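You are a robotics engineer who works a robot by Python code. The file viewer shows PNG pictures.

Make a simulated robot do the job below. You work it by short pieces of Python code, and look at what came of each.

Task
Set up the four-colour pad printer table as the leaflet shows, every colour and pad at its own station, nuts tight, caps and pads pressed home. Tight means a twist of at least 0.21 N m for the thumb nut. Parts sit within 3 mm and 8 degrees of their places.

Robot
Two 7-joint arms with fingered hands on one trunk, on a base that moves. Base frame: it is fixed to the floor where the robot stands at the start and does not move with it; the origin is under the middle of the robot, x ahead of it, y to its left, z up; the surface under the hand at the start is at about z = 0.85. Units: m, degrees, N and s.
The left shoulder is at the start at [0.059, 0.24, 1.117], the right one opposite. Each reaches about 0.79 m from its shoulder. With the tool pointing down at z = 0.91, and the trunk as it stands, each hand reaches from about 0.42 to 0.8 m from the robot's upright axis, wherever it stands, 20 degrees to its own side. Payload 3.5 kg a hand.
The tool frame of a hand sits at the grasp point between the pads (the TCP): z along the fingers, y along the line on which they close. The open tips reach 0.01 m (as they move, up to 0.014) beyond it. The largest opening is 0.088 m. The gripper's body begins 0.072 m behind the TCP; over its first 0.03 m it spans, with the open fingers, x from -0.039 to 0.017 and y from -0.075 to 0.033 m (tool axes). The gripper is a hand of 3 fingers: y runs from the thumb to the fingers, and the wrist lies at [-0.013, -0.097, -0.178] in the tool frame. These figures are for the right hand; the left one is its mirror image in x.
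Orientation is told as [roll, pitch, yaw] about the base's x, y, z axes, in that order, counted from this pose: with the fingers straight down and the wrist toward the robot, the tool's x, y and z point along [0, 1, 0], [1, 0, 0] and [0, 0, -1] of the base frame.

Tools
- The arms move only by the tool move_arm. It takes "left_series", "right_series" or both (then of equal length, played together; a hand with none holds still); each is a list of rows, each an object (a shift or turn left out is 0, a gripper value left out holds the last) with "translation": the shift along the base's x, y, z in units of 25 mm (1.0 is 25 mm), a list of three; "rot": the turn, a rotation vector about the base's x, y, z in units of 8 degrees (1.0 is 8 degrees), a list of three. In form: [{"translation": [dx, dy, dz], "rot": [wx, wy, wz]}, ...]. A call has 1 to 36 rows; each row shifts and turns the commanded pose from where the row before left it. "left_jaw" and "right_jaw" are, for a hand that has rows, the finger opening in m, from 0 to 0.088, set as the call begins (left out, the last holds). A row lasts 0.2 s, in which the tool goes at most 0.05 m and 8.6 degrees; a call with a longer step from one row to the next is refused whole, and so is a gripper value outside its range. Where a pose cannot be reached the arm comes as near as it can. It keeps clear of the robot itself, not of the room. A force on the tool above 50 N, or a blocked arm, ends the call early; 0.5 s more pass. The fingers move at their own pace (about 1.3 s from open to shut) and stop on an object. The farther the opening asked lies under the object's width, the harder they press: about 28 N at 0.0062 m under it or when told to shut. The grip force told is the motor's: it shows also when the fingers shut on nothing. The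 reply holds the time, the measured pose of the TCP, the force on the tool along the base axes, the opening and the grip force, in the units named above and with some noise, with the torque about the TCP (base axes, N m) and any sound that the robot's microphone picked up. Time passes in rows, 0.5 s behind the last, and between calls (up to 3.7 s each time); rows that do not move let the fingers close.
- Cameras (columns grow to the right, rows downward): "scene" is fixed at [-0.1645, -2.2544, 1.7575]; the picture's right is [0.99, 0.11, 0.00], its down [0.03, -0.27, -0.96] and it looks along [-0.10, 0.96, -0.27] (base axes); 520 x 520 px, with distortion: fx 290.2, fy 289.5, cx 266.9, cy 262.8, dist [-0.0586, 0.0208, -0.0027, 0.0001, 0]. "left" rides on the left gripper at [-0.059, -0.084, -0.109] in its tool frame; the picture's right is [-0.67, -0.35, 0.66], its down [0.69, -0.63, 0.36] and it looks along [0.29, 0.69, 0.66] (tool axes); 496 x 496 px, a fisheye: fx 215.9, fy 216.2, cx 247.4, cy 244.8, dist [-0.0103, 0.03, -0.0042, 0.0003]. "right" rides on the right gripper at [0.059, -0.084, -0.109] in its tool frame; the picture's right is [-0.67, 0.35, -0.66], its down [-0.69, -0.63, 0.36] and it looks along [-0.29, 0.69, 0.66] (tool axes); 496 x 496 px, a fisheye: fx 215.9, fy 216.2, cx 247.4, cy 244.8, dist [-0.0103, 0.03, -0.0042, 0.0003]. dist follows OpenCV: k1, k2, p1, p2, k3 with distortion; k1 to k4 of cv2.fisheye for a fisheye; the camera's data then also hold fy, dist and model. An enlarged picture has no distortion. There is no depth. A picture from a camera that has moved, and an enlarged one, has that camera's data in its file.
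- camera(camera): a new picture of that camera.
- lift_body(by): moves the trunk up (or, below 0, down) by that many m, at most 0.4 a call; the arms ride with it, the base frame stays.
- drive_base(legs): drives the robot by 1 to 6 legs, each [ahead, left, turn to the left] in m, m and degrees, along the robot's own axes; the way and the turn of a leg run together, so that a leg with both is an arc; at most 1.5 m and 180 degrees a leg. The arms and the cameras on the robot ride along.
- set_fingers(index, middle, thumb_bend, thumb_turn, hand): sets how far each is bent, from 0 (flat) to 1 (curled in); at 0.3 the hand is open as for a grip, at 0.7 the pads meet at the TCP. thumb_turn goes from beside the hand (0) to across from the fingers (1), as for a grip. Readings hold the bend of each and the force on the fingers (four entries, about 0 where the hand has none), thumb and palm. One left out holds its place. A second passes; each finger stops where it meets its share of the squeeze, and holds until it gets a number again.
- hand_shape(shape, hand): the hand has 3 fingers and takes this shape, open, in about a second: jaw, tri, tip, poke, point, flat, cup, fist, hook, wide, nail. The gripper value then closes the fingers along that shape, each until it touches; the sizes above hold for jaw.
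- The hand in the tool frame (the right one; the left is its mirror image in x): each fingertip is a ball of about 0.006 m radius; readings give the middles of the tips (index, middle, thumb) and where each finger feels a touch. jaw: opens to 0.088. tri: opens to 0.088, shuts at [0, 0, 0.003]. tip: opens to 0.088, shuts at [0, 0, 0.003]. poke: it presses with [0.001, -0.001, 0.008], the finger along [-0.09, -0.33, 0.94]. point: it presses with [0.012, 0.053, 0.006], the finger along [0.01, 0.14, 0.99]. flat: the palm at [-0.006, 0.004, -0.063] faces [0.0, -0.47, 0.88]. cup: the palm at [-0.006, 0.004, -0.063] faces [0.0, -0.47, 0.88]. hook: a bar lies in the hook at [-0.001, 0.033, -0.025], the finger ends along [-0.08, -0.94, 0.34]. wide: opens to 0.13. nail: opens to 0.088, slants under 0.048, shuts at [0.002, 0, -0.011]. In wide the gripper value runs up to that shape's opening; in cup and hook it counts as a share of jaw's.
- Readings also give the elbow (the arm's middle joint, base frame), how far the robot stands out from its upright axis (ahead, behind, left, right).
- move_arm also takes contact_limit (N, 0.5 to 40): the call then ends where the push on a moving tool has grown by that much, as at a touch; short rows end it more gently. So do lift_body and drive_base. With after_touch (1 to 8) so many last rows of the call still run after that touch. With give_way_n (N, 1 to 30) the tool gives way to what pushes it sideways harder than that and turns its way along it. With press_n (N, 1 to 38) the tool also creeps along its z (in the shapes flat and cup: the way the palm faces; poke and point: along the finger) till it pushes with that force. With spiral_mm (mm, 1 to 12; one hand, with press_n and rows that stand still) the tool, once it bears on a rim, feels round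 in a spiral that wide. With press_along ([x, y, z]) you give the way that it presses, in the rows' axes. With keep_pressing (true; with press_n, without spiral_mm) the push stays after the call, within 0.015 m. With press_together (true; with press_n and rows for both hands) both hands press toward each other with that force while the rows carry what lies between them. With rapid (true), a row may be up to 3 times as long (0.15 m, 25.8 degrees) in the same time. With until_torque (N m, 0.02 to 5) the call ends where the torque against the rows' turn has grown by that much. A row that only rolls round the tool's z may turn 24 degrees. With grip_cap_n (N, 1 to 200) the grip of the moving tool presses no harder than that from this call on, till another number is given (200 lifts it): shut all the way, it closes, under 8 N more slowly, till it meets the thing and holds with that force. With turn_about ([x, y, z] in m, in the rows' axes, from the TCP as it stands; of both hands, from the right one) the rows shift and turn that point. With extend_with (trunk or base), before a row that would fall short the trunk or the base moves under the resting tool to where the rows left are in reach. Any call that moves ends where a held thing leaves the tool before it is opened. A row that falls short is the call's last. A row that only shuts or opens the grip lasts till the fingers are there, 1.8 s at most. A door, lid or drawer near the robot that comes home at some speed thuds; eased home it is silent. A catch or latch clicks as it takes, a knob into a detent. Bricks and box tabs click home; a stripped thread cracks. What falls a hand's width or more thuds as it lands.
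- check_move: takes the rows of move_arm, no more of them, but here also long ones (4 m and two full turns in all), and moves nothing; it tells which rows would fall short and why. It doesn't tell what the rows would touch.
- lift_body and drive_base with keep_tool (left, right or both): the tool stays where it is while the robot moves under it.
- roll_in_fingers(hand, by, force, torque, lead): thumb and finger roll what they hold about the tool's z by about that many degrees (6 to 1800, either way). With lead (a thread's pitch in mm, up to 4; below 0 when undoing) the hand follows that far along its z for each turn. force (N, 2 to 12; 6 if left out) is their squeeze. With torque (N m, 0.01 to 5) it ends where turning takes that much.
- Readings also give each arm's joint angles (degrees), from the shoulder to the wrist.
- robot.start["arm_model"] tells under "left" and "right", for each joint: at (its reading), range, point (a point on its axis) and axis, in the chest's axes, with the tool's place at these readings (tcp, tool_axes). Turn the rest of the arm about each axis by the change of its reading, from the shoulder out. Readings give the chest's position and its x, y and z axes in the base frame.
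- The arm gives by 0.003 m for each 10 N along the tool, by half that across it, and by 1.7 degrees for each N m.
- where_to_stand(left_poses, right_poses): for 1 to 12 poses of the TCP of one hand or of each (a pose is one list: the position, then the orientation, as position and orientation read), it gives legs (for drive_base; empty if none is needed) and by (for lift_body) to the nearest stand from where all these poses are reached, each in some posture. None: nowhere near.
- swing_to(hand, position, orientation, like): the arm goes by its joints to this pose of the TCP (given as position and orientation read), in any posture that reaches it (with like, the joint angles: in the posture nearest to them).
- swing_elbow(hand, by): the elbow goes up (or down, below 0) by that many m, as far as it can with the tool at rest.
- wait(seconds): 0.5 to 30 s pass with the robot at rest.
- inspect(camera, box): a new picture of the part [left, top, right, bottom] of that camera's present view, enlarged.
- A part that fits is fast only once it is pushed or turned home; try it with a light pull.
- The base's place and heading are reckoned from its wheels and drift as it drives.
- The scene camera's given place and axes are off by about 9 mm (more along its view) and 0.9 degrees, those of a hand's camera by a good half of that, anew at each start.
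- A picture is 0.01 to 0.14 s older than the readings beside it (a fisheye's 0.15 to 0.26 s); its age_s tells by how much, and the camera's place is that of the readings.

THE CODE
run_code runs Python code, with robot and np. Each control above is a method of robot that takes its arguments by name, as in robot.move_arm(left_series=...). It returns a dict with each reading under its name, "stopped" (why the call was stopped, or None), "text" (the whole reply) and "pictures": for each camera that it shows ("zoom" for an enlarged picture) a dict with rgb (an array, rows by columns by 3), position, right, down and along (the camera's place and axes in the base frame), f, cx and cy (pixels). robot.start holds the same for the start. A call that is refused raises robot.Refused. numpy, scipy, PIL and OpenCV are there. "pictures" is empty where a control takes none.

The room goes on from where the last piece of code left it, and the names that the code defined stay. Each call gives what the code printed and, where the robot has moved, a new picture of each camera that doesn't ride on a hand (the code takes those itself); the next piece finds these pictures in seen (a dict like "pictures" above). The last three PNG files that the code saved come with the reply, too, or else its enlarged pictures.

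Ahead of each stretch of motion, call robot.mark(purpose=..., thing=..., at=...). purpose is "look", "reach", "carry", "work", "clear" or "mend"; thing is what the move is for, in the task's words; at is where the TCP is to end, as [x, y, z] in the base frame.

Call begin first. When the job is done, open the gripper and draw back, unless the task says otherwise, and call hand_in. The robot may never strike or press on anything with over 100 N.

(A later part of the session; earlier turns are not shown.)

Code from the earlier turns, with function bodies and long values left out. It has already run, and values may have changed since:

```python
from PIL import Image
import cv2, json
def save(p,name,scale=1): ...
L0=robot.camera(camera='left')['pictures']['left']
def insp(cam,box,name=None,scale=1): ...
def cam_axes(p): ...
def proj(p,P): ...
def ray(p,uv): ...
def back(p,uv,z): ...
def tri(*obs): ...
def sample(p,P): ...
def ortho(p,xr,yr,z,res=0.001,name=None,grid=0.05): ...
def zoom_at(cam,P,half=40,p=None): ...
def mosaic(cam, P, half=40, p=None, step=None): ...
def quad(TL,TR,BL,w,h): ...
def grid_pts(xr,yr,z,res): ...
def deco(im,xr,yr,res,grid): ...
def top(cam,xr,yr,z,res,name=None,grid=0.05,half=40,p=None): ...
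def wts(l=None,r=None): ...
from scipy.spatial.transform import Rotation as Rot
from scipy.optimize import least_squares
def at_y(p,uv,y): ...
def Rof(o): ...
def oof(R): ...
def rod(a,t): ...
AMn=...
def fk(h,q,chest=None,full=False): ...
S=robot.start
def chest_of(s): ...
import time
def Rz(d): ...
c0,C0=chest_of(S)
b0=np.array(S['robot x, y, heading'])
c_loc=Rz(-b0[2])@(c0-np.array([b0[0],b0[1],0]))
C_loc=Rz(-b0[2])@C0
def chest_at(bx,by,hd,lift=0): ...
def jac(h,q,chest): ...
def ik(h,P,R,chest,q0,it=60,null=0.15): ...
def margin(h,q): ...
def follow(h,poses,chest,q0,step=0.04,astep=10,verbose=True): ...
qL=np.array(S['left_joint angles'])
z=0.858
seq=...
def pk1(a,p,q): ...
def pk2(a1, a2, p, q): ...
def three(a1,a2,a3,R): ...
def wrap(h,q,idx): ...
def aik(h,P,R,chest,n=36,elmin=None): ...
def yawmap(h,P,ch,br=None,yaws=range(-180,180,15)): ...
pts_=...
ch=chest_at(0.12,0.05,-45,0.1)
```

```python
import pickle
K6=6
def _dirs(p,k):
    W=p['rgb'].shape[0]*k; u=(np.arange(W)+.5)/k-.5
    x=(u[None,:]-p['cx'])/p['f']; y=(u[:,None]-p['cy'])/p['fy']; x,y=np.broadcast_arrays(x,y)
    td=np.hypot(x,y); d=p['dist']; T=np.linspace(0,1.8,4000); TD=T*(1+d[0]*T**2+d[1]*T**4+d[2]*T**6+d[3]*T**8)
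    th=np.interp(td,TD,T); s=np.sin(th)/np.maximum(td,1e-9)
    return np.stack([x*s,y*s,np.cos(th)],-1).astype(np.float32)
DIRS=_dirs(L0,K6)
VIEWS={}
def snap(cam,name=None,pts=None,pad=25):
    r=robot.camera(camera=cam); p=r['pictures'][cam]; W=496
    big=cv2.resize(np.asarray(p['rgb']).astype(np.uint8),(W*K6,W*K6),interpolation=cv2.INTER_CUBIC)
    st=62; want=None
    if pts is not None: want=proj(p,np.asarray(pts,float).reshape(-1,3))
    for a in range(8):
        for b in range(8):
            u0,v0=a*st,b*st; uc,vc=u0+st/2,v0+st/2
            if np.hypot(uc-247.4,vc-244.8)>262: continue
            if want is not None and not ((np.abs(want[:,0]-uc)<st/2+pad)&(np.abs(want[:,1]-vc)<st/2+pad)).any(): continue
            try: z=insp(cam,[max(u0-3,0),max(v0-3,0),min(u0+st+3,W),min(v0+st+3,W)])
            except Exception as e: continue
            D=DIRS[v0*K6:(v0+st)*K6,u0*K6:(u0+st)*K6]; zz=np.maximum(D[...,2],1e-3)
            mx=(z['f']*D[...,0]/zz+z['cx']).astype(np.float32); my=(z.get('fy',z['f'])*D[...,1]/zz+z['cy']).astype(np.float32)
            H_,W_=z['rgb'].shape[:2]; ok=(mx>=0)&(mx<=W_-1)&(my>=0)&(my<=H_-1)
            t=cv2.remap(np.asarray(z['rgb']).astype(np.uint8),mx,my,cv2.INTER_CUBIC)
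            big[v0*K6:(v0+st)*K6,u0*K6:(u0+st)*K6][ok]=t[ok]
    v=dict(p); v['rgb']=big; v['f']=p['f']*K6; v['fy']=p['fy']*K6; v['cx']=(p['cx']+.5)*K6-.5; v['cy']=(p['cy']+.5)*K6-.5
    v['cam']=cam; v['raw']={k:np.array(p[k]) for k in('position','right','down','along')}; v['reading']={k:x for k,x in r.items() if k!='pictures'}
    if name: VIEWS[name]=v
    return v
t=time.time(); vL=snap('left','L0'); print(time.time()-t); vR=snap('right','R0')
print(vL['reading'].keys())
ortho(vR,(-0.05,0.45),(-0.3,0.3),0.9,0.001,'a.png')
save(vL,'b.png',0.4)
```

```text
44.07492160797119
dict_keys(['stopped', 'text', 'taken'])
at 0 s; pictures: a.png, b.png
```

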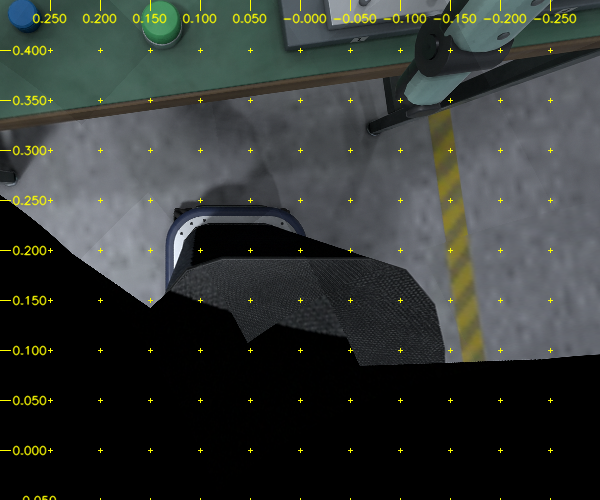

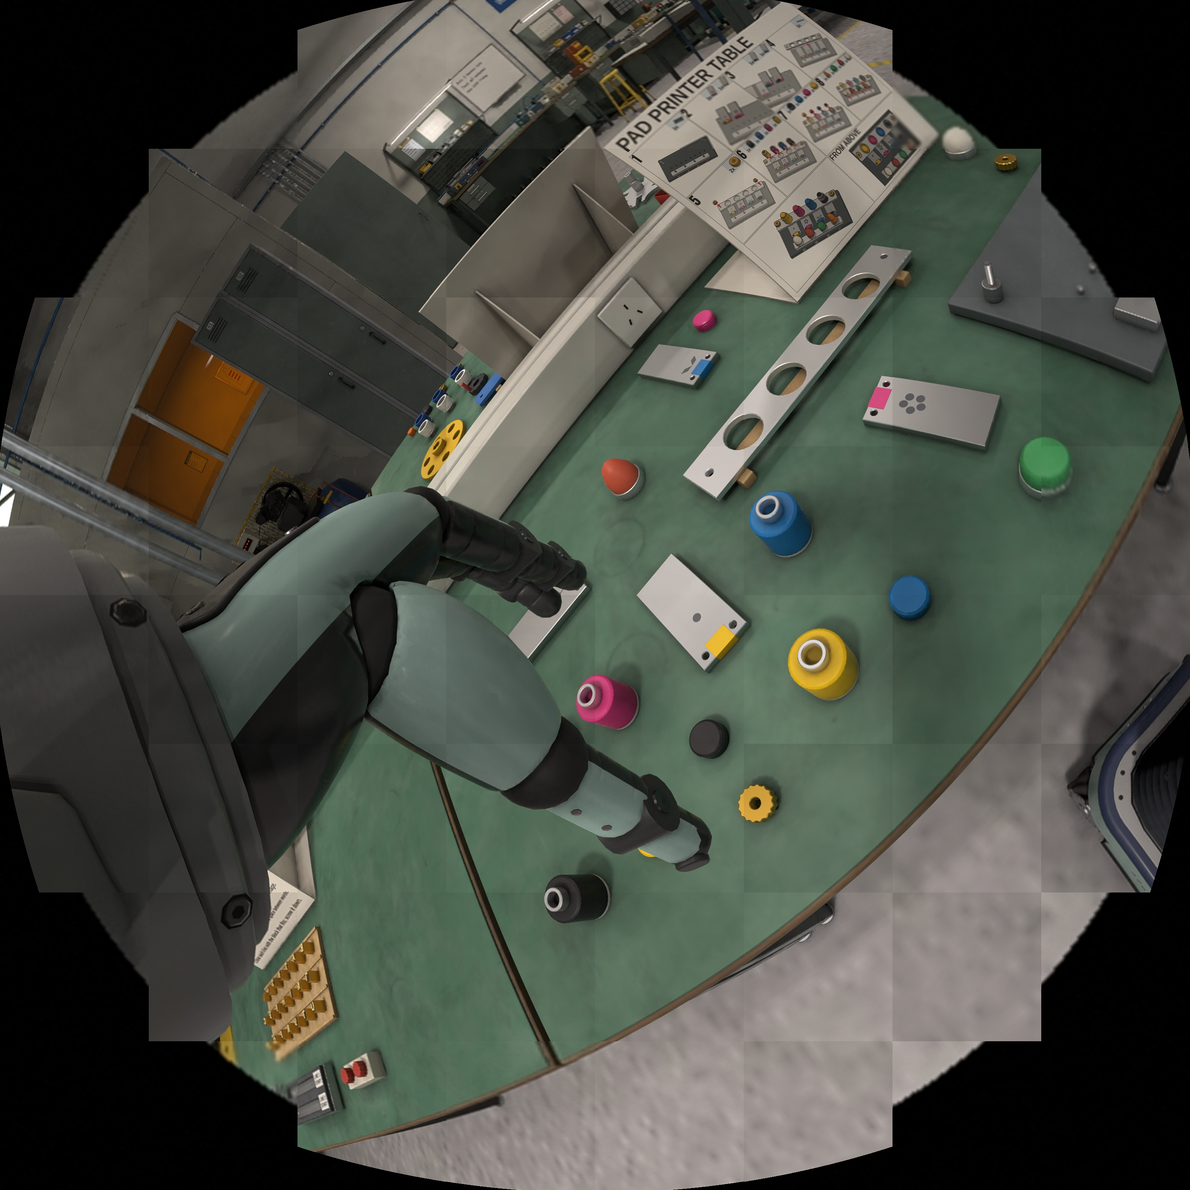

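```python
def best(h,P,yaws,ch,br=-1):
    b=(-1,None)
    for y in yaws:
        so=[x for x in aik(h,P,Rof([0,0,y]),ch,n=18,elmin=0.98) if np.sign(x[1][5])==br]
        if so and so[0][0]>b[0]: b=(so[0][0],y,so[0][1][3])
    return b
anyy=list(range(-135,91,15))
tasks=[('Yp',[0.598,0.449,.86],[-83]),('S1',[0.575,-0.075,.87],[-82]),('Mp',[0.565,0.157,.86],[110]),('Bp',[0.895,0.26,.86],[-75]),('Kp',[0.74,0.59,.86],[8]),('S4',[0.608,-0.307,.87],[-82]),
('barp',[0.71,0.17,.88],[8]),('bars',[0.625,-0.185,.89],[8]),('n1',[0.41,0.49,.86],anyy),('n2',[0.72,-0.26,.86],anyy),('st2',[0.65,-0.355,.9],anyy),('Kc',[0.425,0.68,.88],anyy),('Mcap',[0.92,0.19,.86],anyy),('Gp',[0.445,0.147,.86],anyy),('Bcap',[0.457,0.30,.86],anyy),('Wp',[0.80,-0.28,.86],anyy),('peg1',[0.47,-0.085,.89],anyy)]
for st in [(0.122,0.10,-45,0),(0.122,0.10,-45,0.05),(0.125,0.08,-50,0.03),(0.118,0.13,-55,0.03)]:
    ch=chest_at(*st); print(st,fk('left',qL,ch,True)[2][1].round(3))
    print('  ',[(n,)+tuple(int(x) if x is not None else None for x in best('left',P,ys,ch)) for n,P,ys in tasks])
```

```text
(0.122, 0.1, -45, 0) [0.33  0.229 1.116]
   [('Yp', 23, -83, 99), ('S1', 20, -82, 123), ('Mp', 17, 110, 126), ('Bp', 37, -75, 39), ('Kp', 32, 8, 81), ('S4', 59, -82, 66), ('barp', 12, 8, 131), ('bars', 21, 8, 88), ('n1', 27, -135, 114), ('n2', 59, -45, 61), ('st2', 38, -60, 40), ('Kc', 29, 15, 94), ('Mcap', 70, -15, 73), ('Gp', -1, None), ('Bcap', 3, -135, 140), ('Wp', -1, None), ('peg1', 25, 30, 116)]
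(0.122, 0.1, -45, 0.05) [0.33  0.229 1.166]
   [('Yp', 27, -83, 96), ('S1', 23, -82, 120), ('Mp', 21, 110, 122), ('Bp', 28, -75, 30), ('Kp', 34, 8, 77), ('S4', 56, -82, 62), ('barp', 15, 8, 128), ('bars', 17, 8, 85), ('n1', 22, -135, 111), ('n2', 55, -45, 57), ('st2', 34, -60, 36), ('Kc', 31, -15, 75), ('Mcap', 69, 0, 71), ('Gp', 1, 90, 142), ('Bcap', 8, -135, 135), ('Wp', -1, None), ('peg1', 28, 45, 108)]
(0.125, 0.08, -50, 0.03) [0.343 0.191 1.146]
   [('Yp', 22, -83, 91), ('S1', 14, -82, 129), ('Mp', 12, 110, 131), ('Bp', 35, -75, 37), ('Kp', 30, 8, 71), ('S4', 64, -82, 79), ('barp', 10, 8, 133), ('bars', 11, 8, 98), ('n1', 16, -135, 105), ('n2', 70, -60, 72), ('st2', 59, -60, 61), ('Kc', 30, 45, 95), ('Mcap', 68, -15, 75), ('Gp', -1, None), ('Bcap', 8, -135, 135), ('Wp', 39, -45, 41), ('peg1', 24, 45, 119)]
(0.118, 0.13, -55, 0.03) [0.345 0.221 1.146]
   [('Yp', 22, -83, 98), ('S1', 18, -82, 125), ('Mp', 15, 110, 128), ('Bp', 42, -75, 44), ('Kp', 29, 8, 80), ('S4', 68, -82, 70), ('barp', 10, 8, 133), ('bars', 14, 8, 90), ('n1', 24, -30, 119), ('n2', 64, -45, 66), ('st2', 46, -60, 48), ('Kc', 31, 60, 108), ('Mcap', 69, -30, 71), ('Gp', -1, None), ('Bcap', 4, -135, 139), ('Wp', 12, -45, 14), ('peg1', 25, 30, 117)]
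at 0 s; pictures: none, as the robot has not moved
```

```python
ST=robot.start
def show(r,hands=('left',),extra=False):
    global ST
    if 'left_position' in r: ST=r
    s='t=%.1f stopped=%s'%(r.get('time_s',-1),r.get('stopped'))
    for h in hands:
        s+='\n %s pos %s ori %s F %s T %s w %.4f grip %.1f elbow %s q %s'%(h,r[h+'_position'],r[h+'_orientation'],r[h+'_contact_force'],r[h+'_wrist_torque'],r[h+'_width'],r[h+'_finger_force'],np.round(r[h+'_elbow'],2).tolist(),np.round(r[h+'_joint angles']).astype(int).tolist())
        if extra: s+='\n   tips %s ff %s'%(r[h+'_fingertips'],r[h+'_finger forces'])
    s+='\n base %s chest %s'%(r['robot x, y, heading'],r['chest position'])
    known=set(robot.start.keys())
    for k in r:
        if k not in known: s+='\n %s: %s'%(k,r[k])
    print(s); return r
def arc_leg(x,y,hd):
    b=np.array(ST['robot x, y, heading']); d=(Rz(-b[2])@np.array([x-b[0],y-b[1],0]))[:2]; t=np.radians(hd-b[2])
    if abs(t)<1e-3: return [float(d[0]),float(d[1]),0.0]
    V=np.array([[np.sin(t)/t,-(1-np.cos(t))/t],[(1-np.cos(t))/t,np.sin(t)/t]]); a=np.linalg.solve(V,d)
    return [float(a[0]),float(a[1]),float(np.degrees(t))]
leg=arc_leg(0.12,0.10,-45); print(leg)
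robot.mark(purpose='reach',thing='yellow plate',at=[0.598,0.449,0.86])
r=robot.drive_base(legs=[leg]); print(r['text']); ST=r
```

```text
[0.07256266144903682, 0.13909966248443023, -44.7]
time_s: 2.6
left_position: [0.6924, 0.1106, 1.1248]
left_orientation: [-0.1, 0.1, -46.1]
left_contact_force: [0.7, 0.2, -0.2]
left_wrist_torque: [0.03, -0.02, 0.03]
left_width: 0.088
left_finger_force: 0.0
left_shape: jaw
left_bend: [0.3, 0.3, 0.3, 0.97]
left_finger forces: [0.0, 0.0, 0.0, 0.1, 0.0, 0.1]
left_fingertips: [[-0.005, 0.0484, 0.0016], [0.0089, 0.0503, 0.0034], [0.0003, -0.0498, 0.0011]]
left_joint angles: [-6.0, 93.1, 52.4, 117.4, 126.8, -107.0, 62.7]
left_elbow: [0.5624, 0.4254, 1.1529]
right_position: [0.3852, -0.1123, 1.1458]
right_orientation: [-0.1, 0.1, -46.1]
right_contact_force: [-0.4, 0.0, 1.0]
right_wrist_torque: [-0.02, 0.03, -0.01]
right_width: 0.0876
right_finger_force: 0.1
right_shape: jaw
right_bend: [0.3, 0.3, 0.3, 0.97]
right_finger forces: [0.1, 0.1, 0.0, 0.1, 0.0, 0.1]
right_fingertips: [[0.0052, 0.0495, 0.0017], [-0.01, 0.0506, 0.0037], [-0.0004, -0.0496, 0.0016]]
right_joint angles: [137.9, 40.0, -73.0, 118.0, -121.0, 114.3, -109.0]
right_elbow: [0.1481, -0.2905, 1.3489]
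trunk travel left (down, up): [-0.2, 0.254]
robot x, y, heading: [0.1168, 0.1082, -46.1]
stands out: [0.456, 0.244, 0.607, 0.313]
chest position: [0.1372, 0.0874, 1.1226]
chest axes: [[0.6836, -0.7091, -0.1725], [0.7198, 0.6942, -0.0011], [0.1205, -0.1234, 0.985]]
at 3 s; pictures: scene
```

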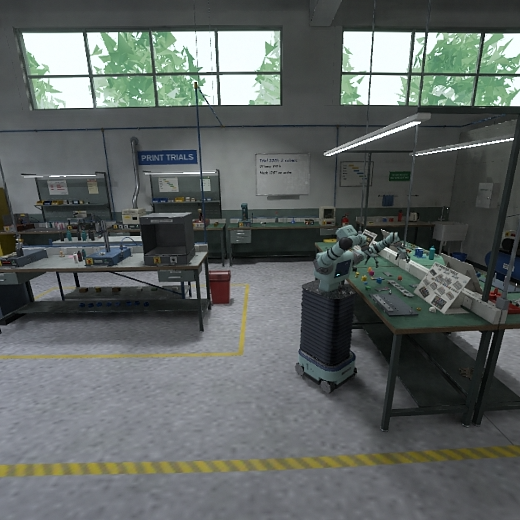

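```python
area=grid_pts((0.35,1.0),(-0.45,0.7),0.86,0.03)
vL1=snap('left','L1',area,pad=5); vR1=snap('right','R1',area,pad=5)
ortho(vL1,(0.35,1.0),(-0.45,0.45),0.85,0.0007,'a.png'); ortho(vR1,(0.35,0.9),(-0.5,0.2),0.85,0.0006,'b.png')
```

```text
at 3 s; pictures: a.png, b.png
```

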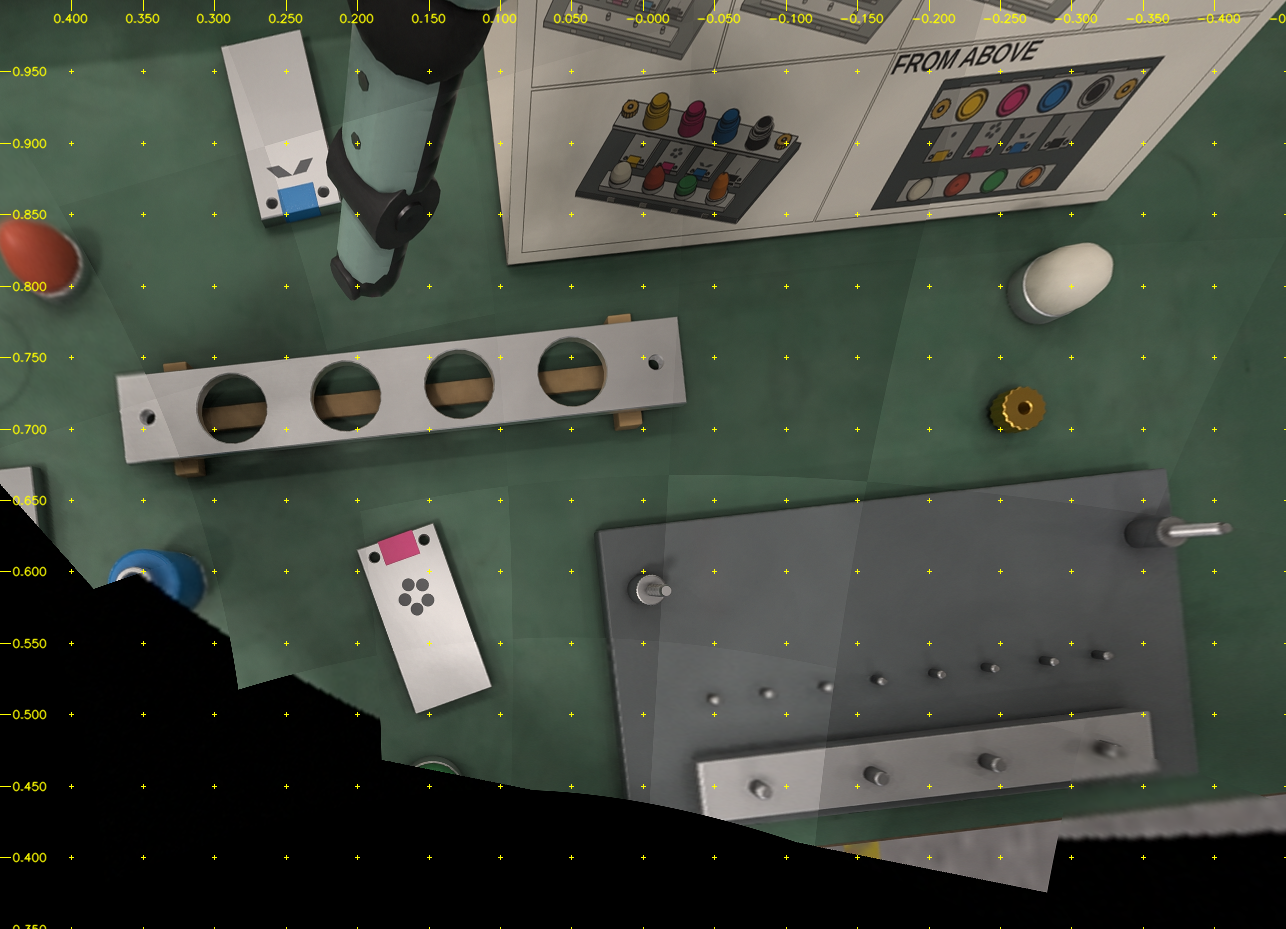

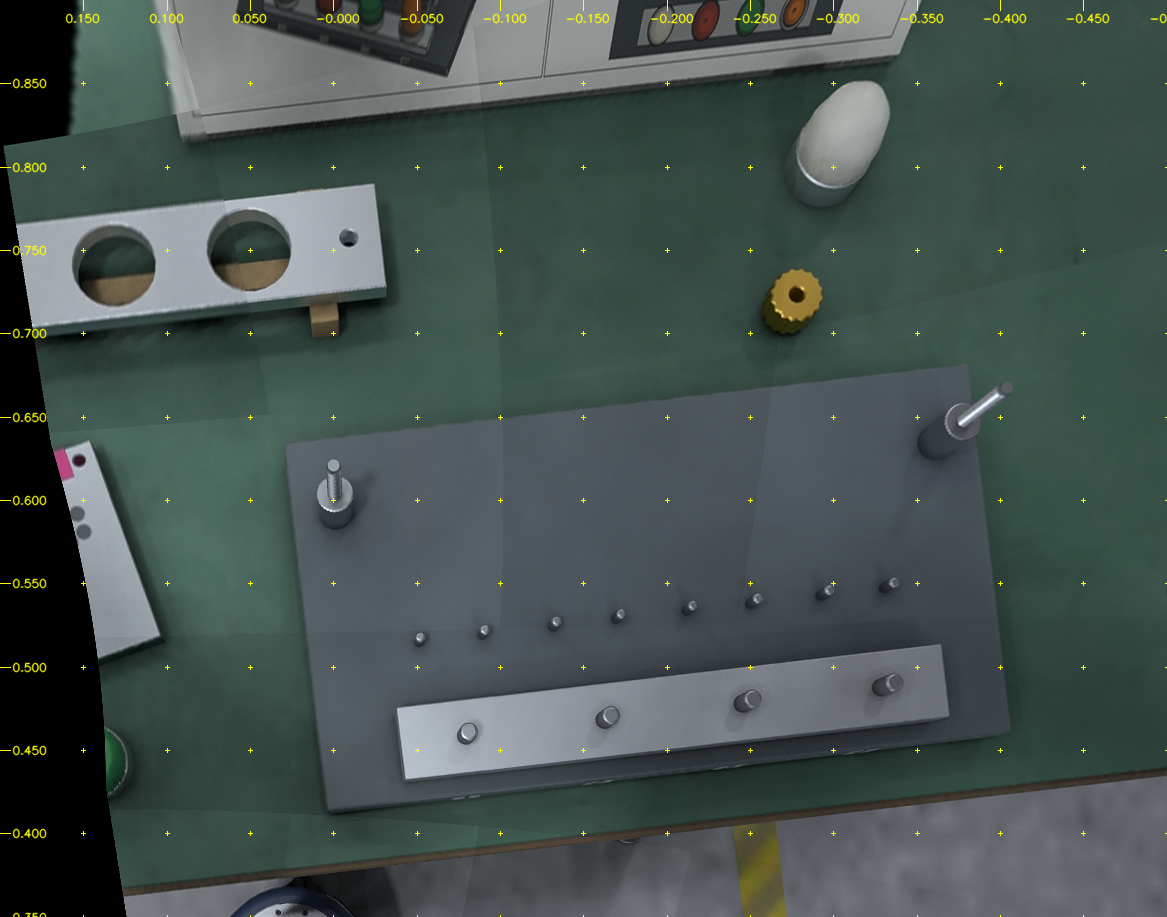

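```python
def pose(h,s=None):
    s=s or ST; return np.r_[s[h+'_position'],s[h+'_orientation']].astype(float)
def dense(wps,blend=0.04):
    wps=[np.array(w,float) for w in wps]; out=[wps[0]]
    def seg(a,b):
        n=int(max(np.linalg.norm(b[:3]-a[:3])/0.001,np.abs(b[3:]-a[3:]).max()/0.3,1))+1
        return [a+(b-a)*t for t in np.linspace(0,1,n+1)[1:]]
    for i in range(1,len(wps)-1):
        a,b,c=wps[i-1],wps[i],wps[i+1]; la=np.linalg.norm(b[:3]-a[:3]); lc=np.linalg.norm(c[:3]-b[:3])
        bl=blend[i-1] if hasattr(blend,'__len__') else blend
        r=min(bl,0.5*la,0.5*lc)
        if r<1e-4: out+=seg(out[-1],b); continue
        p0=b+(a-b)*r/la; p2=b+(c-b)*r/lc; out+=seg(out[-1],p0)
        out+=[(1-t)**2*p0+2*t*(1-t)*b+t*t*p2 for t in np.linspace(0,1,60)[1:]]
    out+=seg(out[-1],wps[-1]); return np.array(out)
def samples(wps,v=0.04,w=7.5,blend=0.04,n=None,ramp=2.0):
    D=dense(wps,blend); d=np.diff(D,axis=0)
    c=np.maximum(np.linalg.norm(d[:,:3],axis=1)/v,np.linalg.norm(d[:,3:],axis=1)/w)+1e-9; s=np.r_[0,np.cumsum(c)]
    if n is None: n=max(int(np.ceil(s[-1]+min(ramp,s[-1]*1.0))),1)
    t=np.linspace(0,n,n*20+1); rp=max(min(ramp,n/2.),1e-3); vel=np.minimum(1,np.minimum(t,n-t)/rp+0.02); u=np.r_[0,np.cumsum((vel[1:]+vel[:-1])/2)]; u=u[::20]/u[-1]*s[-1]
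    return np.stack([np.interp(u,s,D[:,k]) for k in range(6)],1)
def to_rows(X):
    rows=[]
    for a,b in zip(X[:-1],X[1:]):
        rv=Rot.from_matrix(Rof(b[3:])@Rof(a[3:]).T).as_rotvec()
        rows.append({'translation':((b[:3]-a[:3])/0.025).tolist(),'rot':(np.degrees(rv)/8).tolist()})
    return rows
YAW={'left':-46.,'right':-46.}
def cur(h):
    p=pose(h); p[5]=(p[5]-YAW[h]+180)%360-180+YAW[h]; return p
def P6(x,y,z,yaw,roll=0,pitch=0): return np.array([x,y,z,roll,pitch,yaw],float)
def plan(left=None,right=None,**kw):
    W={h:[cur(h)]+list(w) for h,w in(('left',left),('right',right)) if w is not None}
    n=max(len(samples(w,**kw))-1 for w in W.values())
    return {h+'_series':to_rows(samples(w,n=n,**kw)) for h,w in W.items()}
def chk(left=None,right=None,**kw):
    pl=plan(left,right,**kw); n=len(list(pl.values())[0])
    if n>36:
        kw=dict(kw); W={h:[cur(h)]+list(w) for h,w in(('left',left),('right',right)) if w is not None}
        pl={h+'_series':to_rows(samples(w,n=36,**kw)) for h,w in W.items()}
    print(n,'rows:',robot.check_move(**pl)['text'])
def go(left=None,right=None,v=0.04,w=7.5,blend=0.04,ramp=2.0,hold=0,quiet=False,extra=False,**kw):
    global ST
    pl=plan(left,right,v=v,w=w,blend=blend,ramp=ramp); 
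    for k in pl: pl[k]+=[{'translation':[0,0,0]}]*hold
    n=len(list(pl.values())[0]); hands=[k.split('_')[0] for k in pl]
    parts=int(np.ceil(n/36)); sz=int(np.ceil(n/parts))
    for i in range(0,n,sz):
        r=robot.move_arm(**{k:s[i:i+sz] for k,s in pl.items()},**kw); ST=r
        if r['stopped']: break
    for h,wv in(('left',left),('right',right)):
        if wv is not None and not r['stopped']: YAW[h]=float(wv[-1][5])
    if not quiet: show(r,hands,extra)
    return r
Lw=[P6(0.598,0.449,0.97,-83)]; Rw=[P6(0.30,-0.40,1.05,-5)]
chk(Lw,Rw); chk(Lw+[P6(0.598,0.449,0.86,-83)])
```

```text
12 rows: right hand would fall short: row 11, 12 (row 11: joint 7 at its end (1 is at the shoulder); short by 0.023 m and 3.0 degrees; another posture of the arm reaches the last pose; with extend_with the robot looks for a place from which the rows are in reach)
left fingertips at the last pose, as now bent (base frame): [[0.598, 0.401, 0.969], [0.612, 0.401, 0.968], [0.59, 0.5, 0.97]]
right fingertips at the last pose, as now bent (base frame): [[0.348, -0.399, 1.049], [0.347, -0.413, 1.048], [0.248, -0.395, 1.05]]
15 rows: every row is in reach
left fingertips at the last pose, as now bent (base frame): [[0.598, 0.4, 0.859], [0.612, 0.401, 0.858], [0.591, 0.499, 0.86]]
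at 3 s; pictures: scene
```

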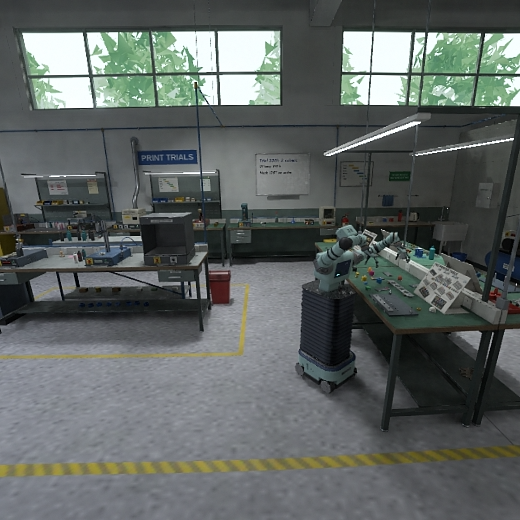

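```python
for Rw in ([P6(0.30,-0.40,1.05,-16)],[P6(0.28,-0.38,1.08,-14)],[P6(0.33,-0.40,1.05,-10)],[P6(0.30,-0.36,1.05,-10)]):
    print(Rw[0]); chk(None,Rw)
```

```text
[  0.3   -0.4    1.05   0.     0.   -16.  ]
10 rows: every row is in reach
right fingertips at the last pose, as now bent (base frame): [[0.348, -0.409, 1.049], [0.345, -0.422, 1.048], [0.251, -0.386, 1.05]]
[  0.28  -0.38   1.08   0.     0.   -14.  ]
10 rows: every row is in reach
right fingertips at the last pose, as now bent (base frame): [[0.328, -0.387, 1.079], [0.325, -0.401, 1.078], [0.23, -0.368, 1.08]]
[  0.33  -0.4    1.05   0.     0.   -10.  ]
10 rows: every row is in reach
right fingertips at the last pose, as now bent (base frame): [[0.378, -0.403, 1.049], [0.377, -0.417, 1.048], [0.28, -0.391, 1.05]]
[  0.3   -0.36   1.05   0.     0.   -10.  ]
9 rows: every row is in reach
right fingertips at the last pose, as now bent (base frame): [[0.348, -0.363, 1.049], [0.347, -0.377, 1.048], [0.25, -0.351, 1.05]]
at 3 s; pictures: scene
```

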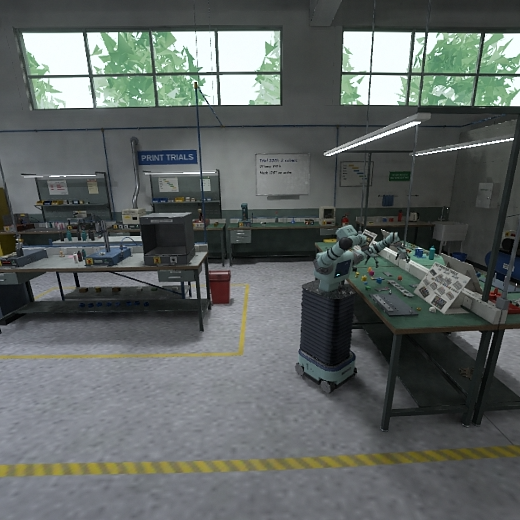

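```python
robot.mark(purpose='reach',thing='yellow plate',at=[0.598,0.449,0.86])
r=go([P6(0.598,0.449,0.95,-83)],[P6(0.31,-0.40,1.05,-13)],left_jaw=0.072,extra=True)
for i in range(3):
    p=robot.camera(camera='left')['pictures']['left']; print(p['position'],p['along'],p['age_s'])
```

```text
t=6.2 stopped=None
 left pos [0.5947, 0.4521, 0.9495] ori [-0.1, -0.2, -83.0] F [0.7, 0.3, -0.6] T [0.0, 0.06, -0.04] w 0.0733 grip 0.1 elbow [0.33, 0.52, 1.02] q [-45, 42, 79, 102, 159, -134, -21]
   tips [[-0.0043, 0.0422, 0.0038], [0.0093, 0.0426, 0.004], [-0.0008, -0.0432, 0.003]] ff [0.1, 0.0, 0.0, 0.1, 0.1, 0.0]
 right pos [0.309, -0.3995, 1.0497] ori [-0.3, 0.0, -12.9] F [0.2, 0.7, 0.5] T [-0.02, 0.02, 0.02] w 0.0876 grip 0.0 elbow [-0.08, -0.39, 1.25] q [113, 88, -92, 118, -100, 58, -172]
   tips [[0.0052, 0.0495, 0.0017], [-0.01, 0.0506, 0.0037], [-0.0004, -0.0496, 0.0016]] ff [0.0, 0.0, 0.0, 0.1, 0.0, 0.0]
 base [0.1166, 0.1081, -46.1] chest [0.1355, 0.0863, 1.1241]
 left joints allow a turn about the tool's z of: [10.0, -160.0]
 right joints allow a turn about the tool's z of: [360.0, 0.0]
[0.5249 0.5296 1.0587] [ 0.3672 -0.6571 -0.6583] 0.229
[0.5249 0.5296 1.0587] [ 0.3672 -0.6571 -0.6583] 0.229
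[0.5249 0.5296 1.0587] [ 0.3672 -0.6571 -0.6583] 0.229
at 6 s; pictures: scene
```

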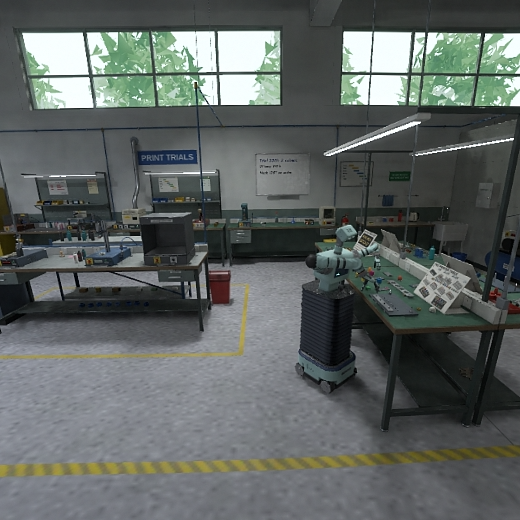

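```python
for i in range(2):
    p=robot.camera(camera='left')['pictures']['left']; print(p['position'],p['along'],p['age_s'])
vL2=snap('left','L2',area,pad=5); vR2=snap('right','R2',grid_pts((0.38,0.85),(-0.42,0.3),0.86,0.03),pad=5)
save(vL2,'a.png',0.4); ortho(vR2,(0.35,0.9),(-0.5,0.3),0.85,0.0007,'b.png')
```

```text
[0.5249 0.5296 1.0587] [ 0.3672 -0.6571 -0.6583] 0.229
[0.5249 0.5296 1.0587] [ 0.3672 -0.6571 -0.6583] 0.229
at 6 s; pictures: a.png, b.png
```

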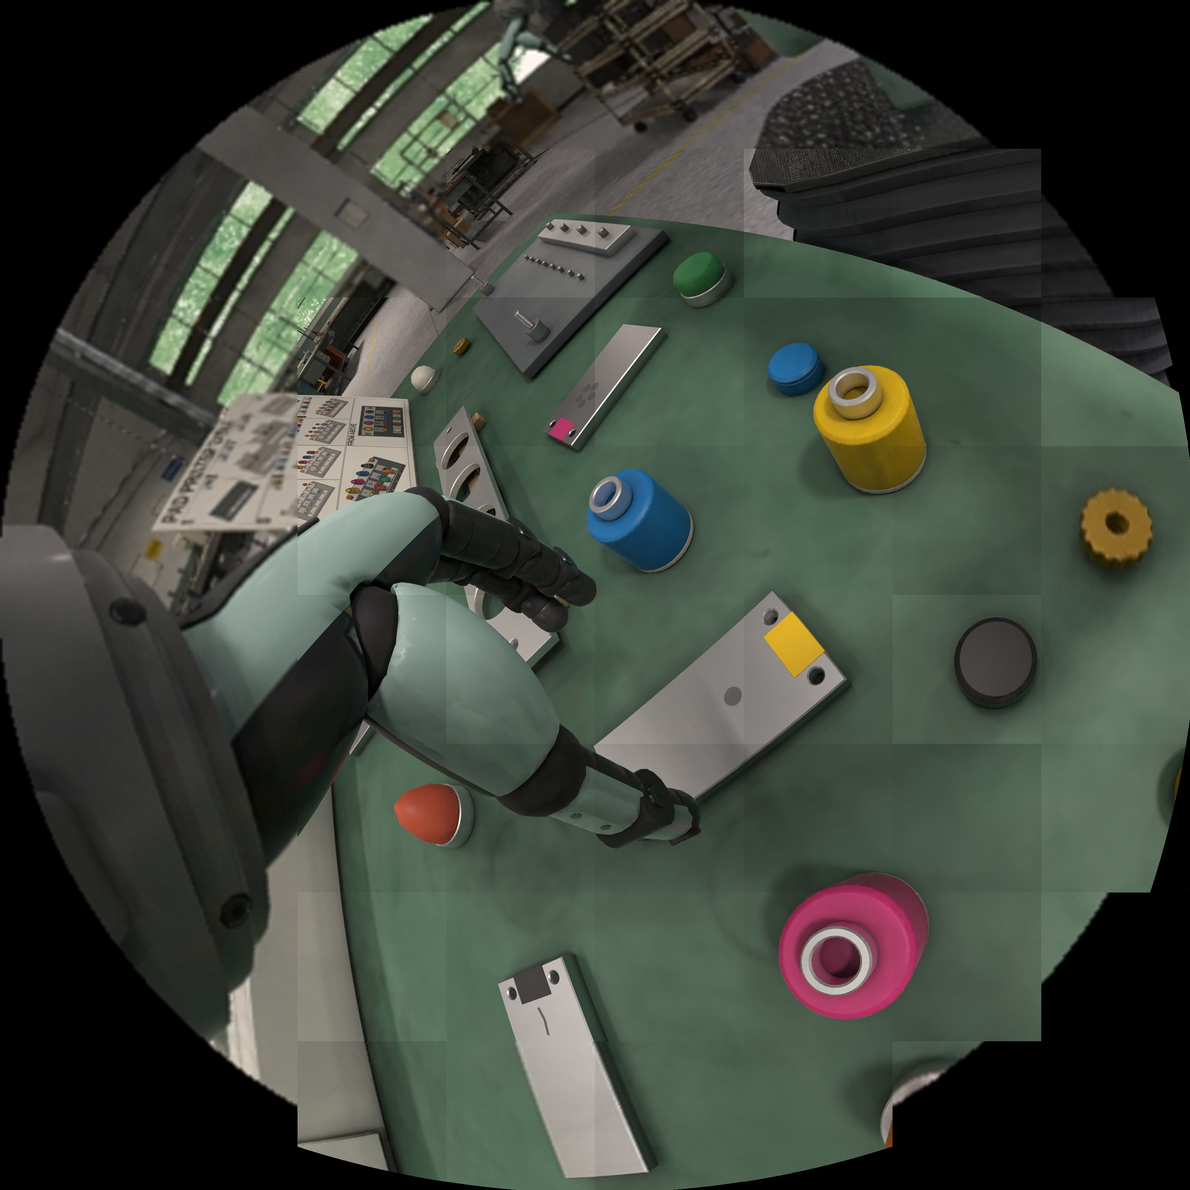

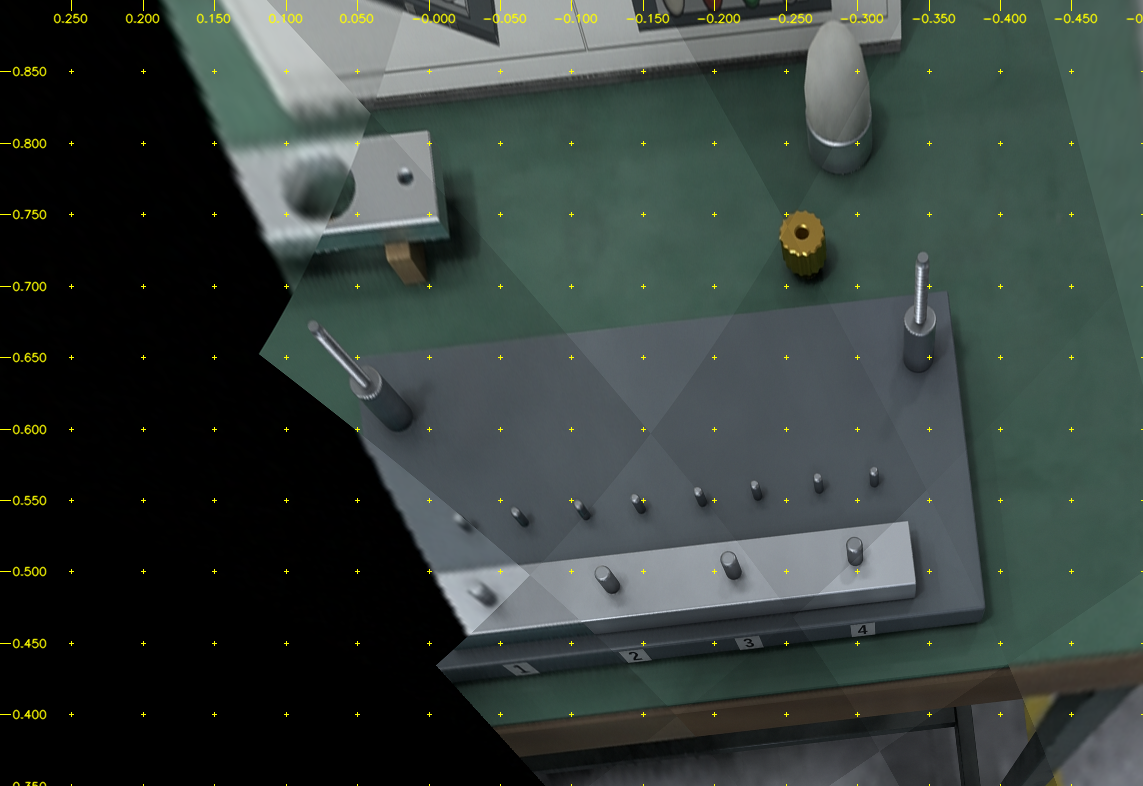

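```python
CAL={'left':np.zeros(6),'right':np.zeros(6)}   # camera-frame shift (m), turn (rad)
SHIFT0=np.zeros(3); DV={}
def fix(v,cal=None,sh=None,dv=None):
    raw=v['raw']; A=np.array([raw['right'],raw['down'],raw['along']]); U,_,Vt=np.linalg.svd(A); A=U@Vt
    c=CAL[v['cam']] if cal is None else cal
    if dv is not None: c=c+dv
    pos=raw['position']+A.T@c[:3]; A=Rot.from_rotvec(c[3:]).as_matrix().T@A
    if sh is not None:
        Z=Rot.from_rotvec([0,0,sh[2]]).as_matrix(); pos=Z@pos+np.array([sh[0],sh[1],0]); A=A@Z.T
    o=dict(v); o['position']=pos; o['right'],o['down'],o['along']=A; return o
def V(n,own=True): return fix(VIEWS[n],sh=SHIFT0 if n in('L0','R0') else None,dv=DV.get(n) if own else None)
def o2uv(v,col,row,x1,y1,res,z=0.85): return proj(v,np.array([x1-row*res,y1-col*res,z]))
ini={'Ydot':((585,690),(497,587)),'Yh1':((562,752),(479,641)),'Yh2':((623,745),(532,634)),'Mh1':((1011,653),(872,551)),'Mh2':((1068,631),(922,532)),'Mdot':((1062,696),(917,589)),
'Bh1':((884,248),(760,198)),'Bh2':((943,234),(812,185)),'barL':((757,484),(639,404)),'barR':((1338,410),(1151,333)),'nut1':((510,977),(428,837)),'nB':((782,632),(625,527)),'nY':((685,864),(541,733)),'nM':((348,653),(249,549))}
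PT={}
for k,(a,b) in ini.items():
    X,res=tri((vL,o2uv(vL,*a,1.0,0.8,0.0006)),(vR,o2uv(vR,*b,1.0,0.8,0.0007))); PT[k]=X; print(k,X.round(4),np.round(res,4))
ini2={'nut2':((1024,408),(796,294),(801,232)),'stL':((665,591),(333,466),(313,326)),'stR':((1226,528),(1006,388),(922,258)),'p3':((828,687),(556,621),(580,504)),'p4':((881,681),(621,614),(635,499)),'p8':((1108,656),(894,582),(874,471)),'peg2':((880,778),(610,716),(603,573)),'peg4':((1114,750),(894,682),(854,544)),'barR_':((656,361),(348,237),(405,176)),'cBR':((1166,469),(967,365),(947,291))}
for k,(a,b,c) in ini2.items():
    X,res=tri((vL1,o2uv(vL1,*a,1.0,0.45,0.0007)),(vR1,o2uv(vR1,*b,0.9,0.2,0.0006)),(vR2,o2uv(vR2,*c,0.9,0.3,0.0007))); PT[k]=X; print(k,X.round(4),np.round(res,4))
```

```text
Ydot [0.5842 0.448  0.8542] [0.0011 0.0011]
Yh1 [0.5483 0.4621 0.8525] [0.0009 0.0009]
Yh2 [0.5534 0.4258 0.8517] [0.0012 0.0012]
Mh1 [0.6147 0.1905 0.8457] [0.0025 0.0025]
Mh2 [0.6288 0.1554 0.845 ] [0.0025 0.0025]
Mdot [0.5891 0.159  0.8446] [0.0023 0.0023]
Bh1 [0.8597 0.2682 0.8476] [0.0029 0.0029]
Bh2 [0.8697 0.2321 0.8468] [0.0031 0.0031]
barL [0.7027 0.3459 0.8597] [0.0022 0.0022]
barR [ 0.7571 -0.0038  0.8526] [0.004 0.004]
nut1 [0.4107 0.4906 0.8599] [0.0004 0.0004]
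nB [0.5879 0.3338 0.8936] [0.002 0.002]
nY [0.4612 0.3856 0.8951] [0.0001 0.0001]
nM [0.5712 0.562  0.8987] [0.0009 0.0009]
nut2 [ 0.7127 -0.2639  0.8617] [0.0065 0.0052 0.0032]
stL [0.587  0.0025 0.9071] [0.0039 0.0045 0.0029]
stR [ 0.6254 -0.3417  0.9062] [0.0074 0.0059 0.0037]
p3 [ 0.522  -0.1225  0.87  ] [0.0055 0.0057 0.0037]
p4 [ 0.5257 -0.1586  0.8701] [0.0061 0.0063 0.0035]
p8 [ 0.5429 -0.3129  0.8702] [0.0074 0.0063 0.0039]
peg2 [ 0.4652 -0.1471  0.8841] [0.0062 0.0068 0.004 ]
peg4 [ 0.483  -0.3014  0.8837] [0.0079 0.0073 0.0042]
barR_ [ 0.7409 -0.0058  0.8684] [0.0033 0.0032 0.002 ]
cBR [ 0.6704 -0.3611  0.8631] [0.0073 0.0057 0.0036]
at 6 s; pictures: none, as the robot has not moved
```

```python
OBS={}  # (view,point)->uv
for k,(a,b) in ini.items():
    OBS['L0',k]=o2uv(vL,*a,1.0,0.8,0.0006); OBS['R0',k]=o2uv(vR,*b,1.0,0.8,0.0007)
for k,(a,b,c) in ini2.items():
    k=k.rstrip('_'); OBS['L1',k]=o2uv(vL1,*a,1.0,0.45,0.0007); OBS['R1',k]=o2uv(vR1,*b,0.9,0.2,0.0006); OBS['R2',k]=o2uv(vR2,*c,0.9,0.3,0.0007)
PT.pop('barR_',None)
for k,a in {'Mh1':(374,557),'Mh2':(424,540),'Mdot':(416,595),'Bh1':(272,203),'Bh2':(323,192),'barL':(147,417)}.items(): OBS['L1',k]=o2uv(vL1,*a,1.0,0.45,0.0007)
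OBS['R1','Mh2']=o2uv(vR1,79,460,0.9,0.2,0.0006)
for k,a in {'nut2':(1532,374),'stL':(1162,506),'p3':(1337,653),'p4':(1392,646),'peg2':(1392,724)}.items(): OBS['R0',k]=o2uv(vR,*a,1.0,0.8,0.0007)
OBS['L0','stL']=o2uv(vL,1403,613,1.0,0.8,0.0006)
for k,a in {'Ydot':(733,696),'Yh1':(817,676),'Yh2':(770,617),'Mh1':(573,433),'Mh2':(553,424),'nB':(606,495),'nY':(853,384),'nM':(836,961),'nut1':(1118,522),'stL':(521,313),'nut2':(460,345)}.items(): OBS['L2',k]=(np.array(a)+.5)/0.4-.5
EXTRA=[]
def BA(sig_px=2.0,sp=0.0004,sr=0.0015,verbose=True):
    global SHIFT0
    vs=sorted({v for v,_ in OBS}); ps=sorted({k for _,k in OBS if sum(1 for v in vs if (v,k) in OBS)>=2})
    idx={v:np.array([i for i,k in enumerate(ps) if (v,k) in OBS]) for v in vs}; UV={v:np.array([OBS[v,ps[i]] for i in idx[v]]) for v in vs}
    x0=np.r_[CAL['left'],CAL['right'],SHIFT0,np.concatenate([DV.get(v,np.zeros(6)) for v in vs]),np.concatenate([PT[k] for k in ps])]
    lite={v:{k:x for k,x in VIEWS[v].items() if k!='rgb'} for v in vs}
    def unpack(x): return {'left':x[:6],'right':x[6:12]},x[12:15],x[15:15+6*len(vs)].reshape(-1,6),x[15+6*len(vs):].reshape(-1,3)
    def f(x,parts=False):
        cal,sh,dv,X=unpack(x); R=[]
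        for j,v in enumerate(vs):
            if len(idx[v])==0: R.append(np.zeros(0)); continue
            c=fix(lite[v],cal[lite[v]['cam']],sh if v in('L0','R0') else None,dv[j]); e=(proj(c,X[idx[v]])-UV[v])/sig_px
            if not parts: n=np.linalg.norm(e,axis=1,keepdims=True); e=e*np.sqrt(2*(np.sqrt(1+n*n)-1))/np.maximum(n,1e-9)
            R.append(e.ravel())
        if parts: return R
        pr=np.r_[[0.004]*3,[0.008]*3]
        Xd=dict(zip(ps,X))
        return np.concatenate(R+[cal['left']/pr,cal['right']/pr,sh/np.array([.01,.01,.02]),(dv/np.r_[[sp]*3,[sr]*3]).ravel()]+[np.atleast_1d(g(cal,Xd)) for g in EXTRA])
    s=least_squares(f,x0,x_scale=0.001,max_nfev=30); cal,sh,dv,X=unpack(s.x)
    CAL.update(cal); SHIFT0=sh
    for j,v in enumerate(vs): DV[v]=dv[j]
    for k,x in zip(ps,X): PT[k]=x
    R=f(s.x,True); RES={}
    for v,e in zip(vs,R):
        for i,ee in zip(idx[v],e.reshape(-1,2)): RES[v,ps[i]]=np.linalg.norm(ee)*sig_px
    if verbose:
        sd=np.sqrt(np.diag(np.linalg.inv(s.jac.T@s.jac)))
        for h,o in(('left',0),('right',6)): print(h,(cal[h][:3]*1e3).round(1),np.degrees(cal[h][3:]).round(2),'sd',(sd[o:o+3]*1e3).round(1),np.degrees(sd[o+3:o+6]).round(2))
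        print('shift0',(sh*[1e3,1e3,57.3]).round(2))
        for j,v in enumerate(vs): print(v,len(idx[v]),'med px %.1f'%np.median([RES[v,ps[i]] for i in idx[v]]),(dv[j][:3]*1e3).round(1),np.degrees(dv[j][3:]).round(2))
    return RES
RES=BA(3.0)
for k in PT: print(k,PT[k].round(4),{v:round(e,1) for (v,kk),e in RES.items() if kk==k})
```

```text
left [-1.2 -0.8 -4.8] [ 0.23  0.08 -0.5 ] sd [2.3 2.2 2.4] [0.16 0.17 0.15]
right [-7.  -1.8  0.5] [0.1  0.15 0.13] sd [2.6 2.3 2.6] [0.2  0.18 0.17]
shift0 [-1.36  6.39 -1.31]
L0 15 med px 0.9 [ 0.   0.2 -0.1] [-0.01  0.03  0.04]
L1 16 med px 0.9 [-0.1 -0.1  0.1] [ 0.01 -0.02 -0.04]
L2 11 med px 0.4 [-0. -0.  0.] [ 0.01 -0.01 -0.02]
R0 19 med px 0.8 [ 0.2 -0.2  0.1] [0.04 0.07 0.03]
R1 11 med px 0.9 [-0.3  0.1 -0. ] [-0.04 -0.1  -0.01]
R2 10 med px 1.1 [ 0.1  0.1 -0. ] [ 0.    0.03 -0.01]
Ydot [0.5874 0.437  0.8626] {'L0': np.float64(0.9), 'L2': np.float64(0.4), 'R0': np.float64(1.3)}
Yh1 [0.5513 0.4511 0.8619] {'L0': np.float64(0.5), 'L2': np.float64(0.4), 'R0': np.float64(0.5)}
Yh2 [0.5556 0.415  0.8618] {'L0': np.float64(1.5), 'L2': np.float64(1.1), 'R0': np.float64(0.7)}
Mh1 [0.6058 0.1844 0.8622] {'L0': np.float64(1.3), 'L1': np.float64(0.9), 'L2': np.float64(1.1), 'R0': np.float64(0.5)}
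Mh2 [0.618  0.1503 0.8625] {'L0': np.float64(1.4), 'L1': np.float64(1.0), 'L2': np.float64(1.5), 'R0': np.float64(1.1), 'R1': np.float64(0.3)}
Mdot [0.5801 0.1552 0.8616] {'L0': np.float64(0.9), 'L1': np.float64(1.3), 'R0': np.float64(1.6)}
Bh1 [0.8476 0.2547 0.8618] {'L0': np.float64(0.4), 'L1': np.float64(0.3), 'R0': np.float64(0.4)}
Bh2 [0.8551 0.2196 0.8622] {'L0': np.float64(0.3), 'L1': np.float64(0.4), 'R0': np.float64(1.0)}
barL [0.698  0.3338 0.8717] {'L0': np.float64(0.4), 'L1': np.float64(0.3), 'R0': np.float64(0.2)}
barR [ 0.7376 -0.0049  0.8714] {'L0': np.float64(0.9), 'L1': np.float64(1.4), 'R0': np.float64(0.4), 'R1': np.float64(1.2), 'R2': np.float64(0.9)}
nut1 [0.4177 0.4825 0.8675] {'L0': np.float64(1.2), 'L2': np.float64(0.3), 'R0': np.float64(0.7)}
nB [0.5868 0.3246 0.9032] {'L0': np.float64(1.0), 'L2': np.float64(0.3), 'R0': np.float64(0.9)}
nY [0.4641 0.3778 0.904 ] {'L0': np.float64(3.3), 'L2': np.float64(0.3), 'R0': np.float64(2.8)}
nM [0.5785 0.5513 0.9037] {'L0': np.float64(0.7), 'L2': np.float64(0.2), 'R0': np.float64(0.6)}
nut2 [ 0.7095 -0.2598  0.8665] {'L1': np.float64(0.5), 'L2': np.float64(0.7), 'R0': np.float64(0.4), 'R1': np.float64(1.0), 'R2': np.float64(1.3)}
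stL [0.5845 0.0031 0.9102] {'L0': np.float64(3.5), 'L1': np.float64(1.6), 'L2': np.float64(10.5), 'R0': np.float64(1.0), 'R1': np.float64(0.9), 'R2': np.float64(0.9)}
stR [ 0.6231 -0.3362  0.9108] {'L1': np.float64(1.0), 'R1': np.float64(0.9), 'R2': np.float64(1.7)}
p3 [ 0.5202 -0.1203  0.8748] {'L1': np.float64(1.3), 'R0': np.float64(1.3), 'R1': np.float64(0.1), 'R2': np.float64(2.1)}
p4 [ 0.5238 -0.1559  0.875 ] {'L1': np.float64(0.7), 'R0': np.float64(0.8), 'R1': np.float64(1.7), 'R2': np.float64(0.6)}
p8 [ 0.5411 -0.3078  0.8758] {'L1': np.float64(0.2), 'R1': np.float64(0.8), 'R2': np.float64(0.5)}
peg2 [ 0.4642 -0.1446  0.8891] {'L1': np.float64(1.3), 'R0': np.float64(0.8), 'R1': np.float64(2.4), 'R2': np.float64(1.8)}
peg4 [ 0.4819 -0.2963  0.8894] {'L1': np.float64(1.4), 'R1': np.float64(1.8), 'R2': np.float64(0.5)}
cBR [ 0.6676 -0.3555  0.8684] {'L1': np.float64(0.8), 'R1': np.float64(0.6), 'R2': np.float64(1.3)}
at 6 s; pictures: none, as the robot has not moved
```

```python
def tool(h,s=None):
    p=pose(h,s); return p[:3],Rof(p[3:])
def pin_view(v,P,size=0.05,n=700,up=(0,0,1)):
    # virtual upright pinhole view centred on P
    a=np.array(P,float)-v['position']; d=np.linalg.norm(a); a/=d; r=np.cross(a,up); r/=np.linalg.norm(r); dn=np.cross(a,r)
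    f=n*d/size; o=dict(position=v['position'],right=r,down=dn,along=a,f=f,cx=(n-1)/2,cy=(n-1)/2)
    g=(np.arange(n)-(n-1)/2)/f; Pw=v['position']+a+g[None,:,None]*r+g[:,None,None]*dn
    o['rgb']=sample(v,Pw).copy(); return o
def circ(o,C,r,col=(0,255,0),nrm=(0,0,1)):
    nrm=np.array(nrm,float); nrm/=np.linalg.norm(nrm); e1=np.cross(nrm,[0.3,0.9,0.1]); e1/=np.linalg.norm(e1); e2=np.cross(nrm,e1)
    t=np.linspace(0,2*np.pi,60); q=proj(o,np.array(C)+r*(np.cos(t)[:,None]*e1+np.sin(t)[:,None]*e2))
    cv2.polylines(o['rgb'],[np.round(q*16).astype(np.int32)],True,col,1,cv2.LINE_AA,4)
def ball(o,C,r,col=(0,255,0)): circ(o,C,r,col,np.array(C)-o['position'])
def tips_w(h,s=None):
    s=s or ST; P,R=tool(h,s); return P+np.array(s[h+'_fingertips'])@R.T
v=V('L2'); raw=fix(VIEWS['L2'],np.zeros(6)); T=tips_w('left'); ims=[]
for C in (T[:2].mean(0),T[2]):
    o=pin_view(v,C,0.06,600)
    for t in T: ball(o,t,0.006)
    ims.append(o['rgb'])
Image.fromarray(np.hstack(ims)).save('a.png')
ortho(v,(0.52,0.68),(0.38,0.50),0.862,0.00015,'b.png',grid=0.02)
print(T)
```

```text
[[0.59556994 0.40967682 0.94585484]
 [0.60911705 0.41093641 0.9456325 ]
 [0.58863732 0.49486921 0.94635062]]
at 6 s; pictures: a.png, b.png
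```

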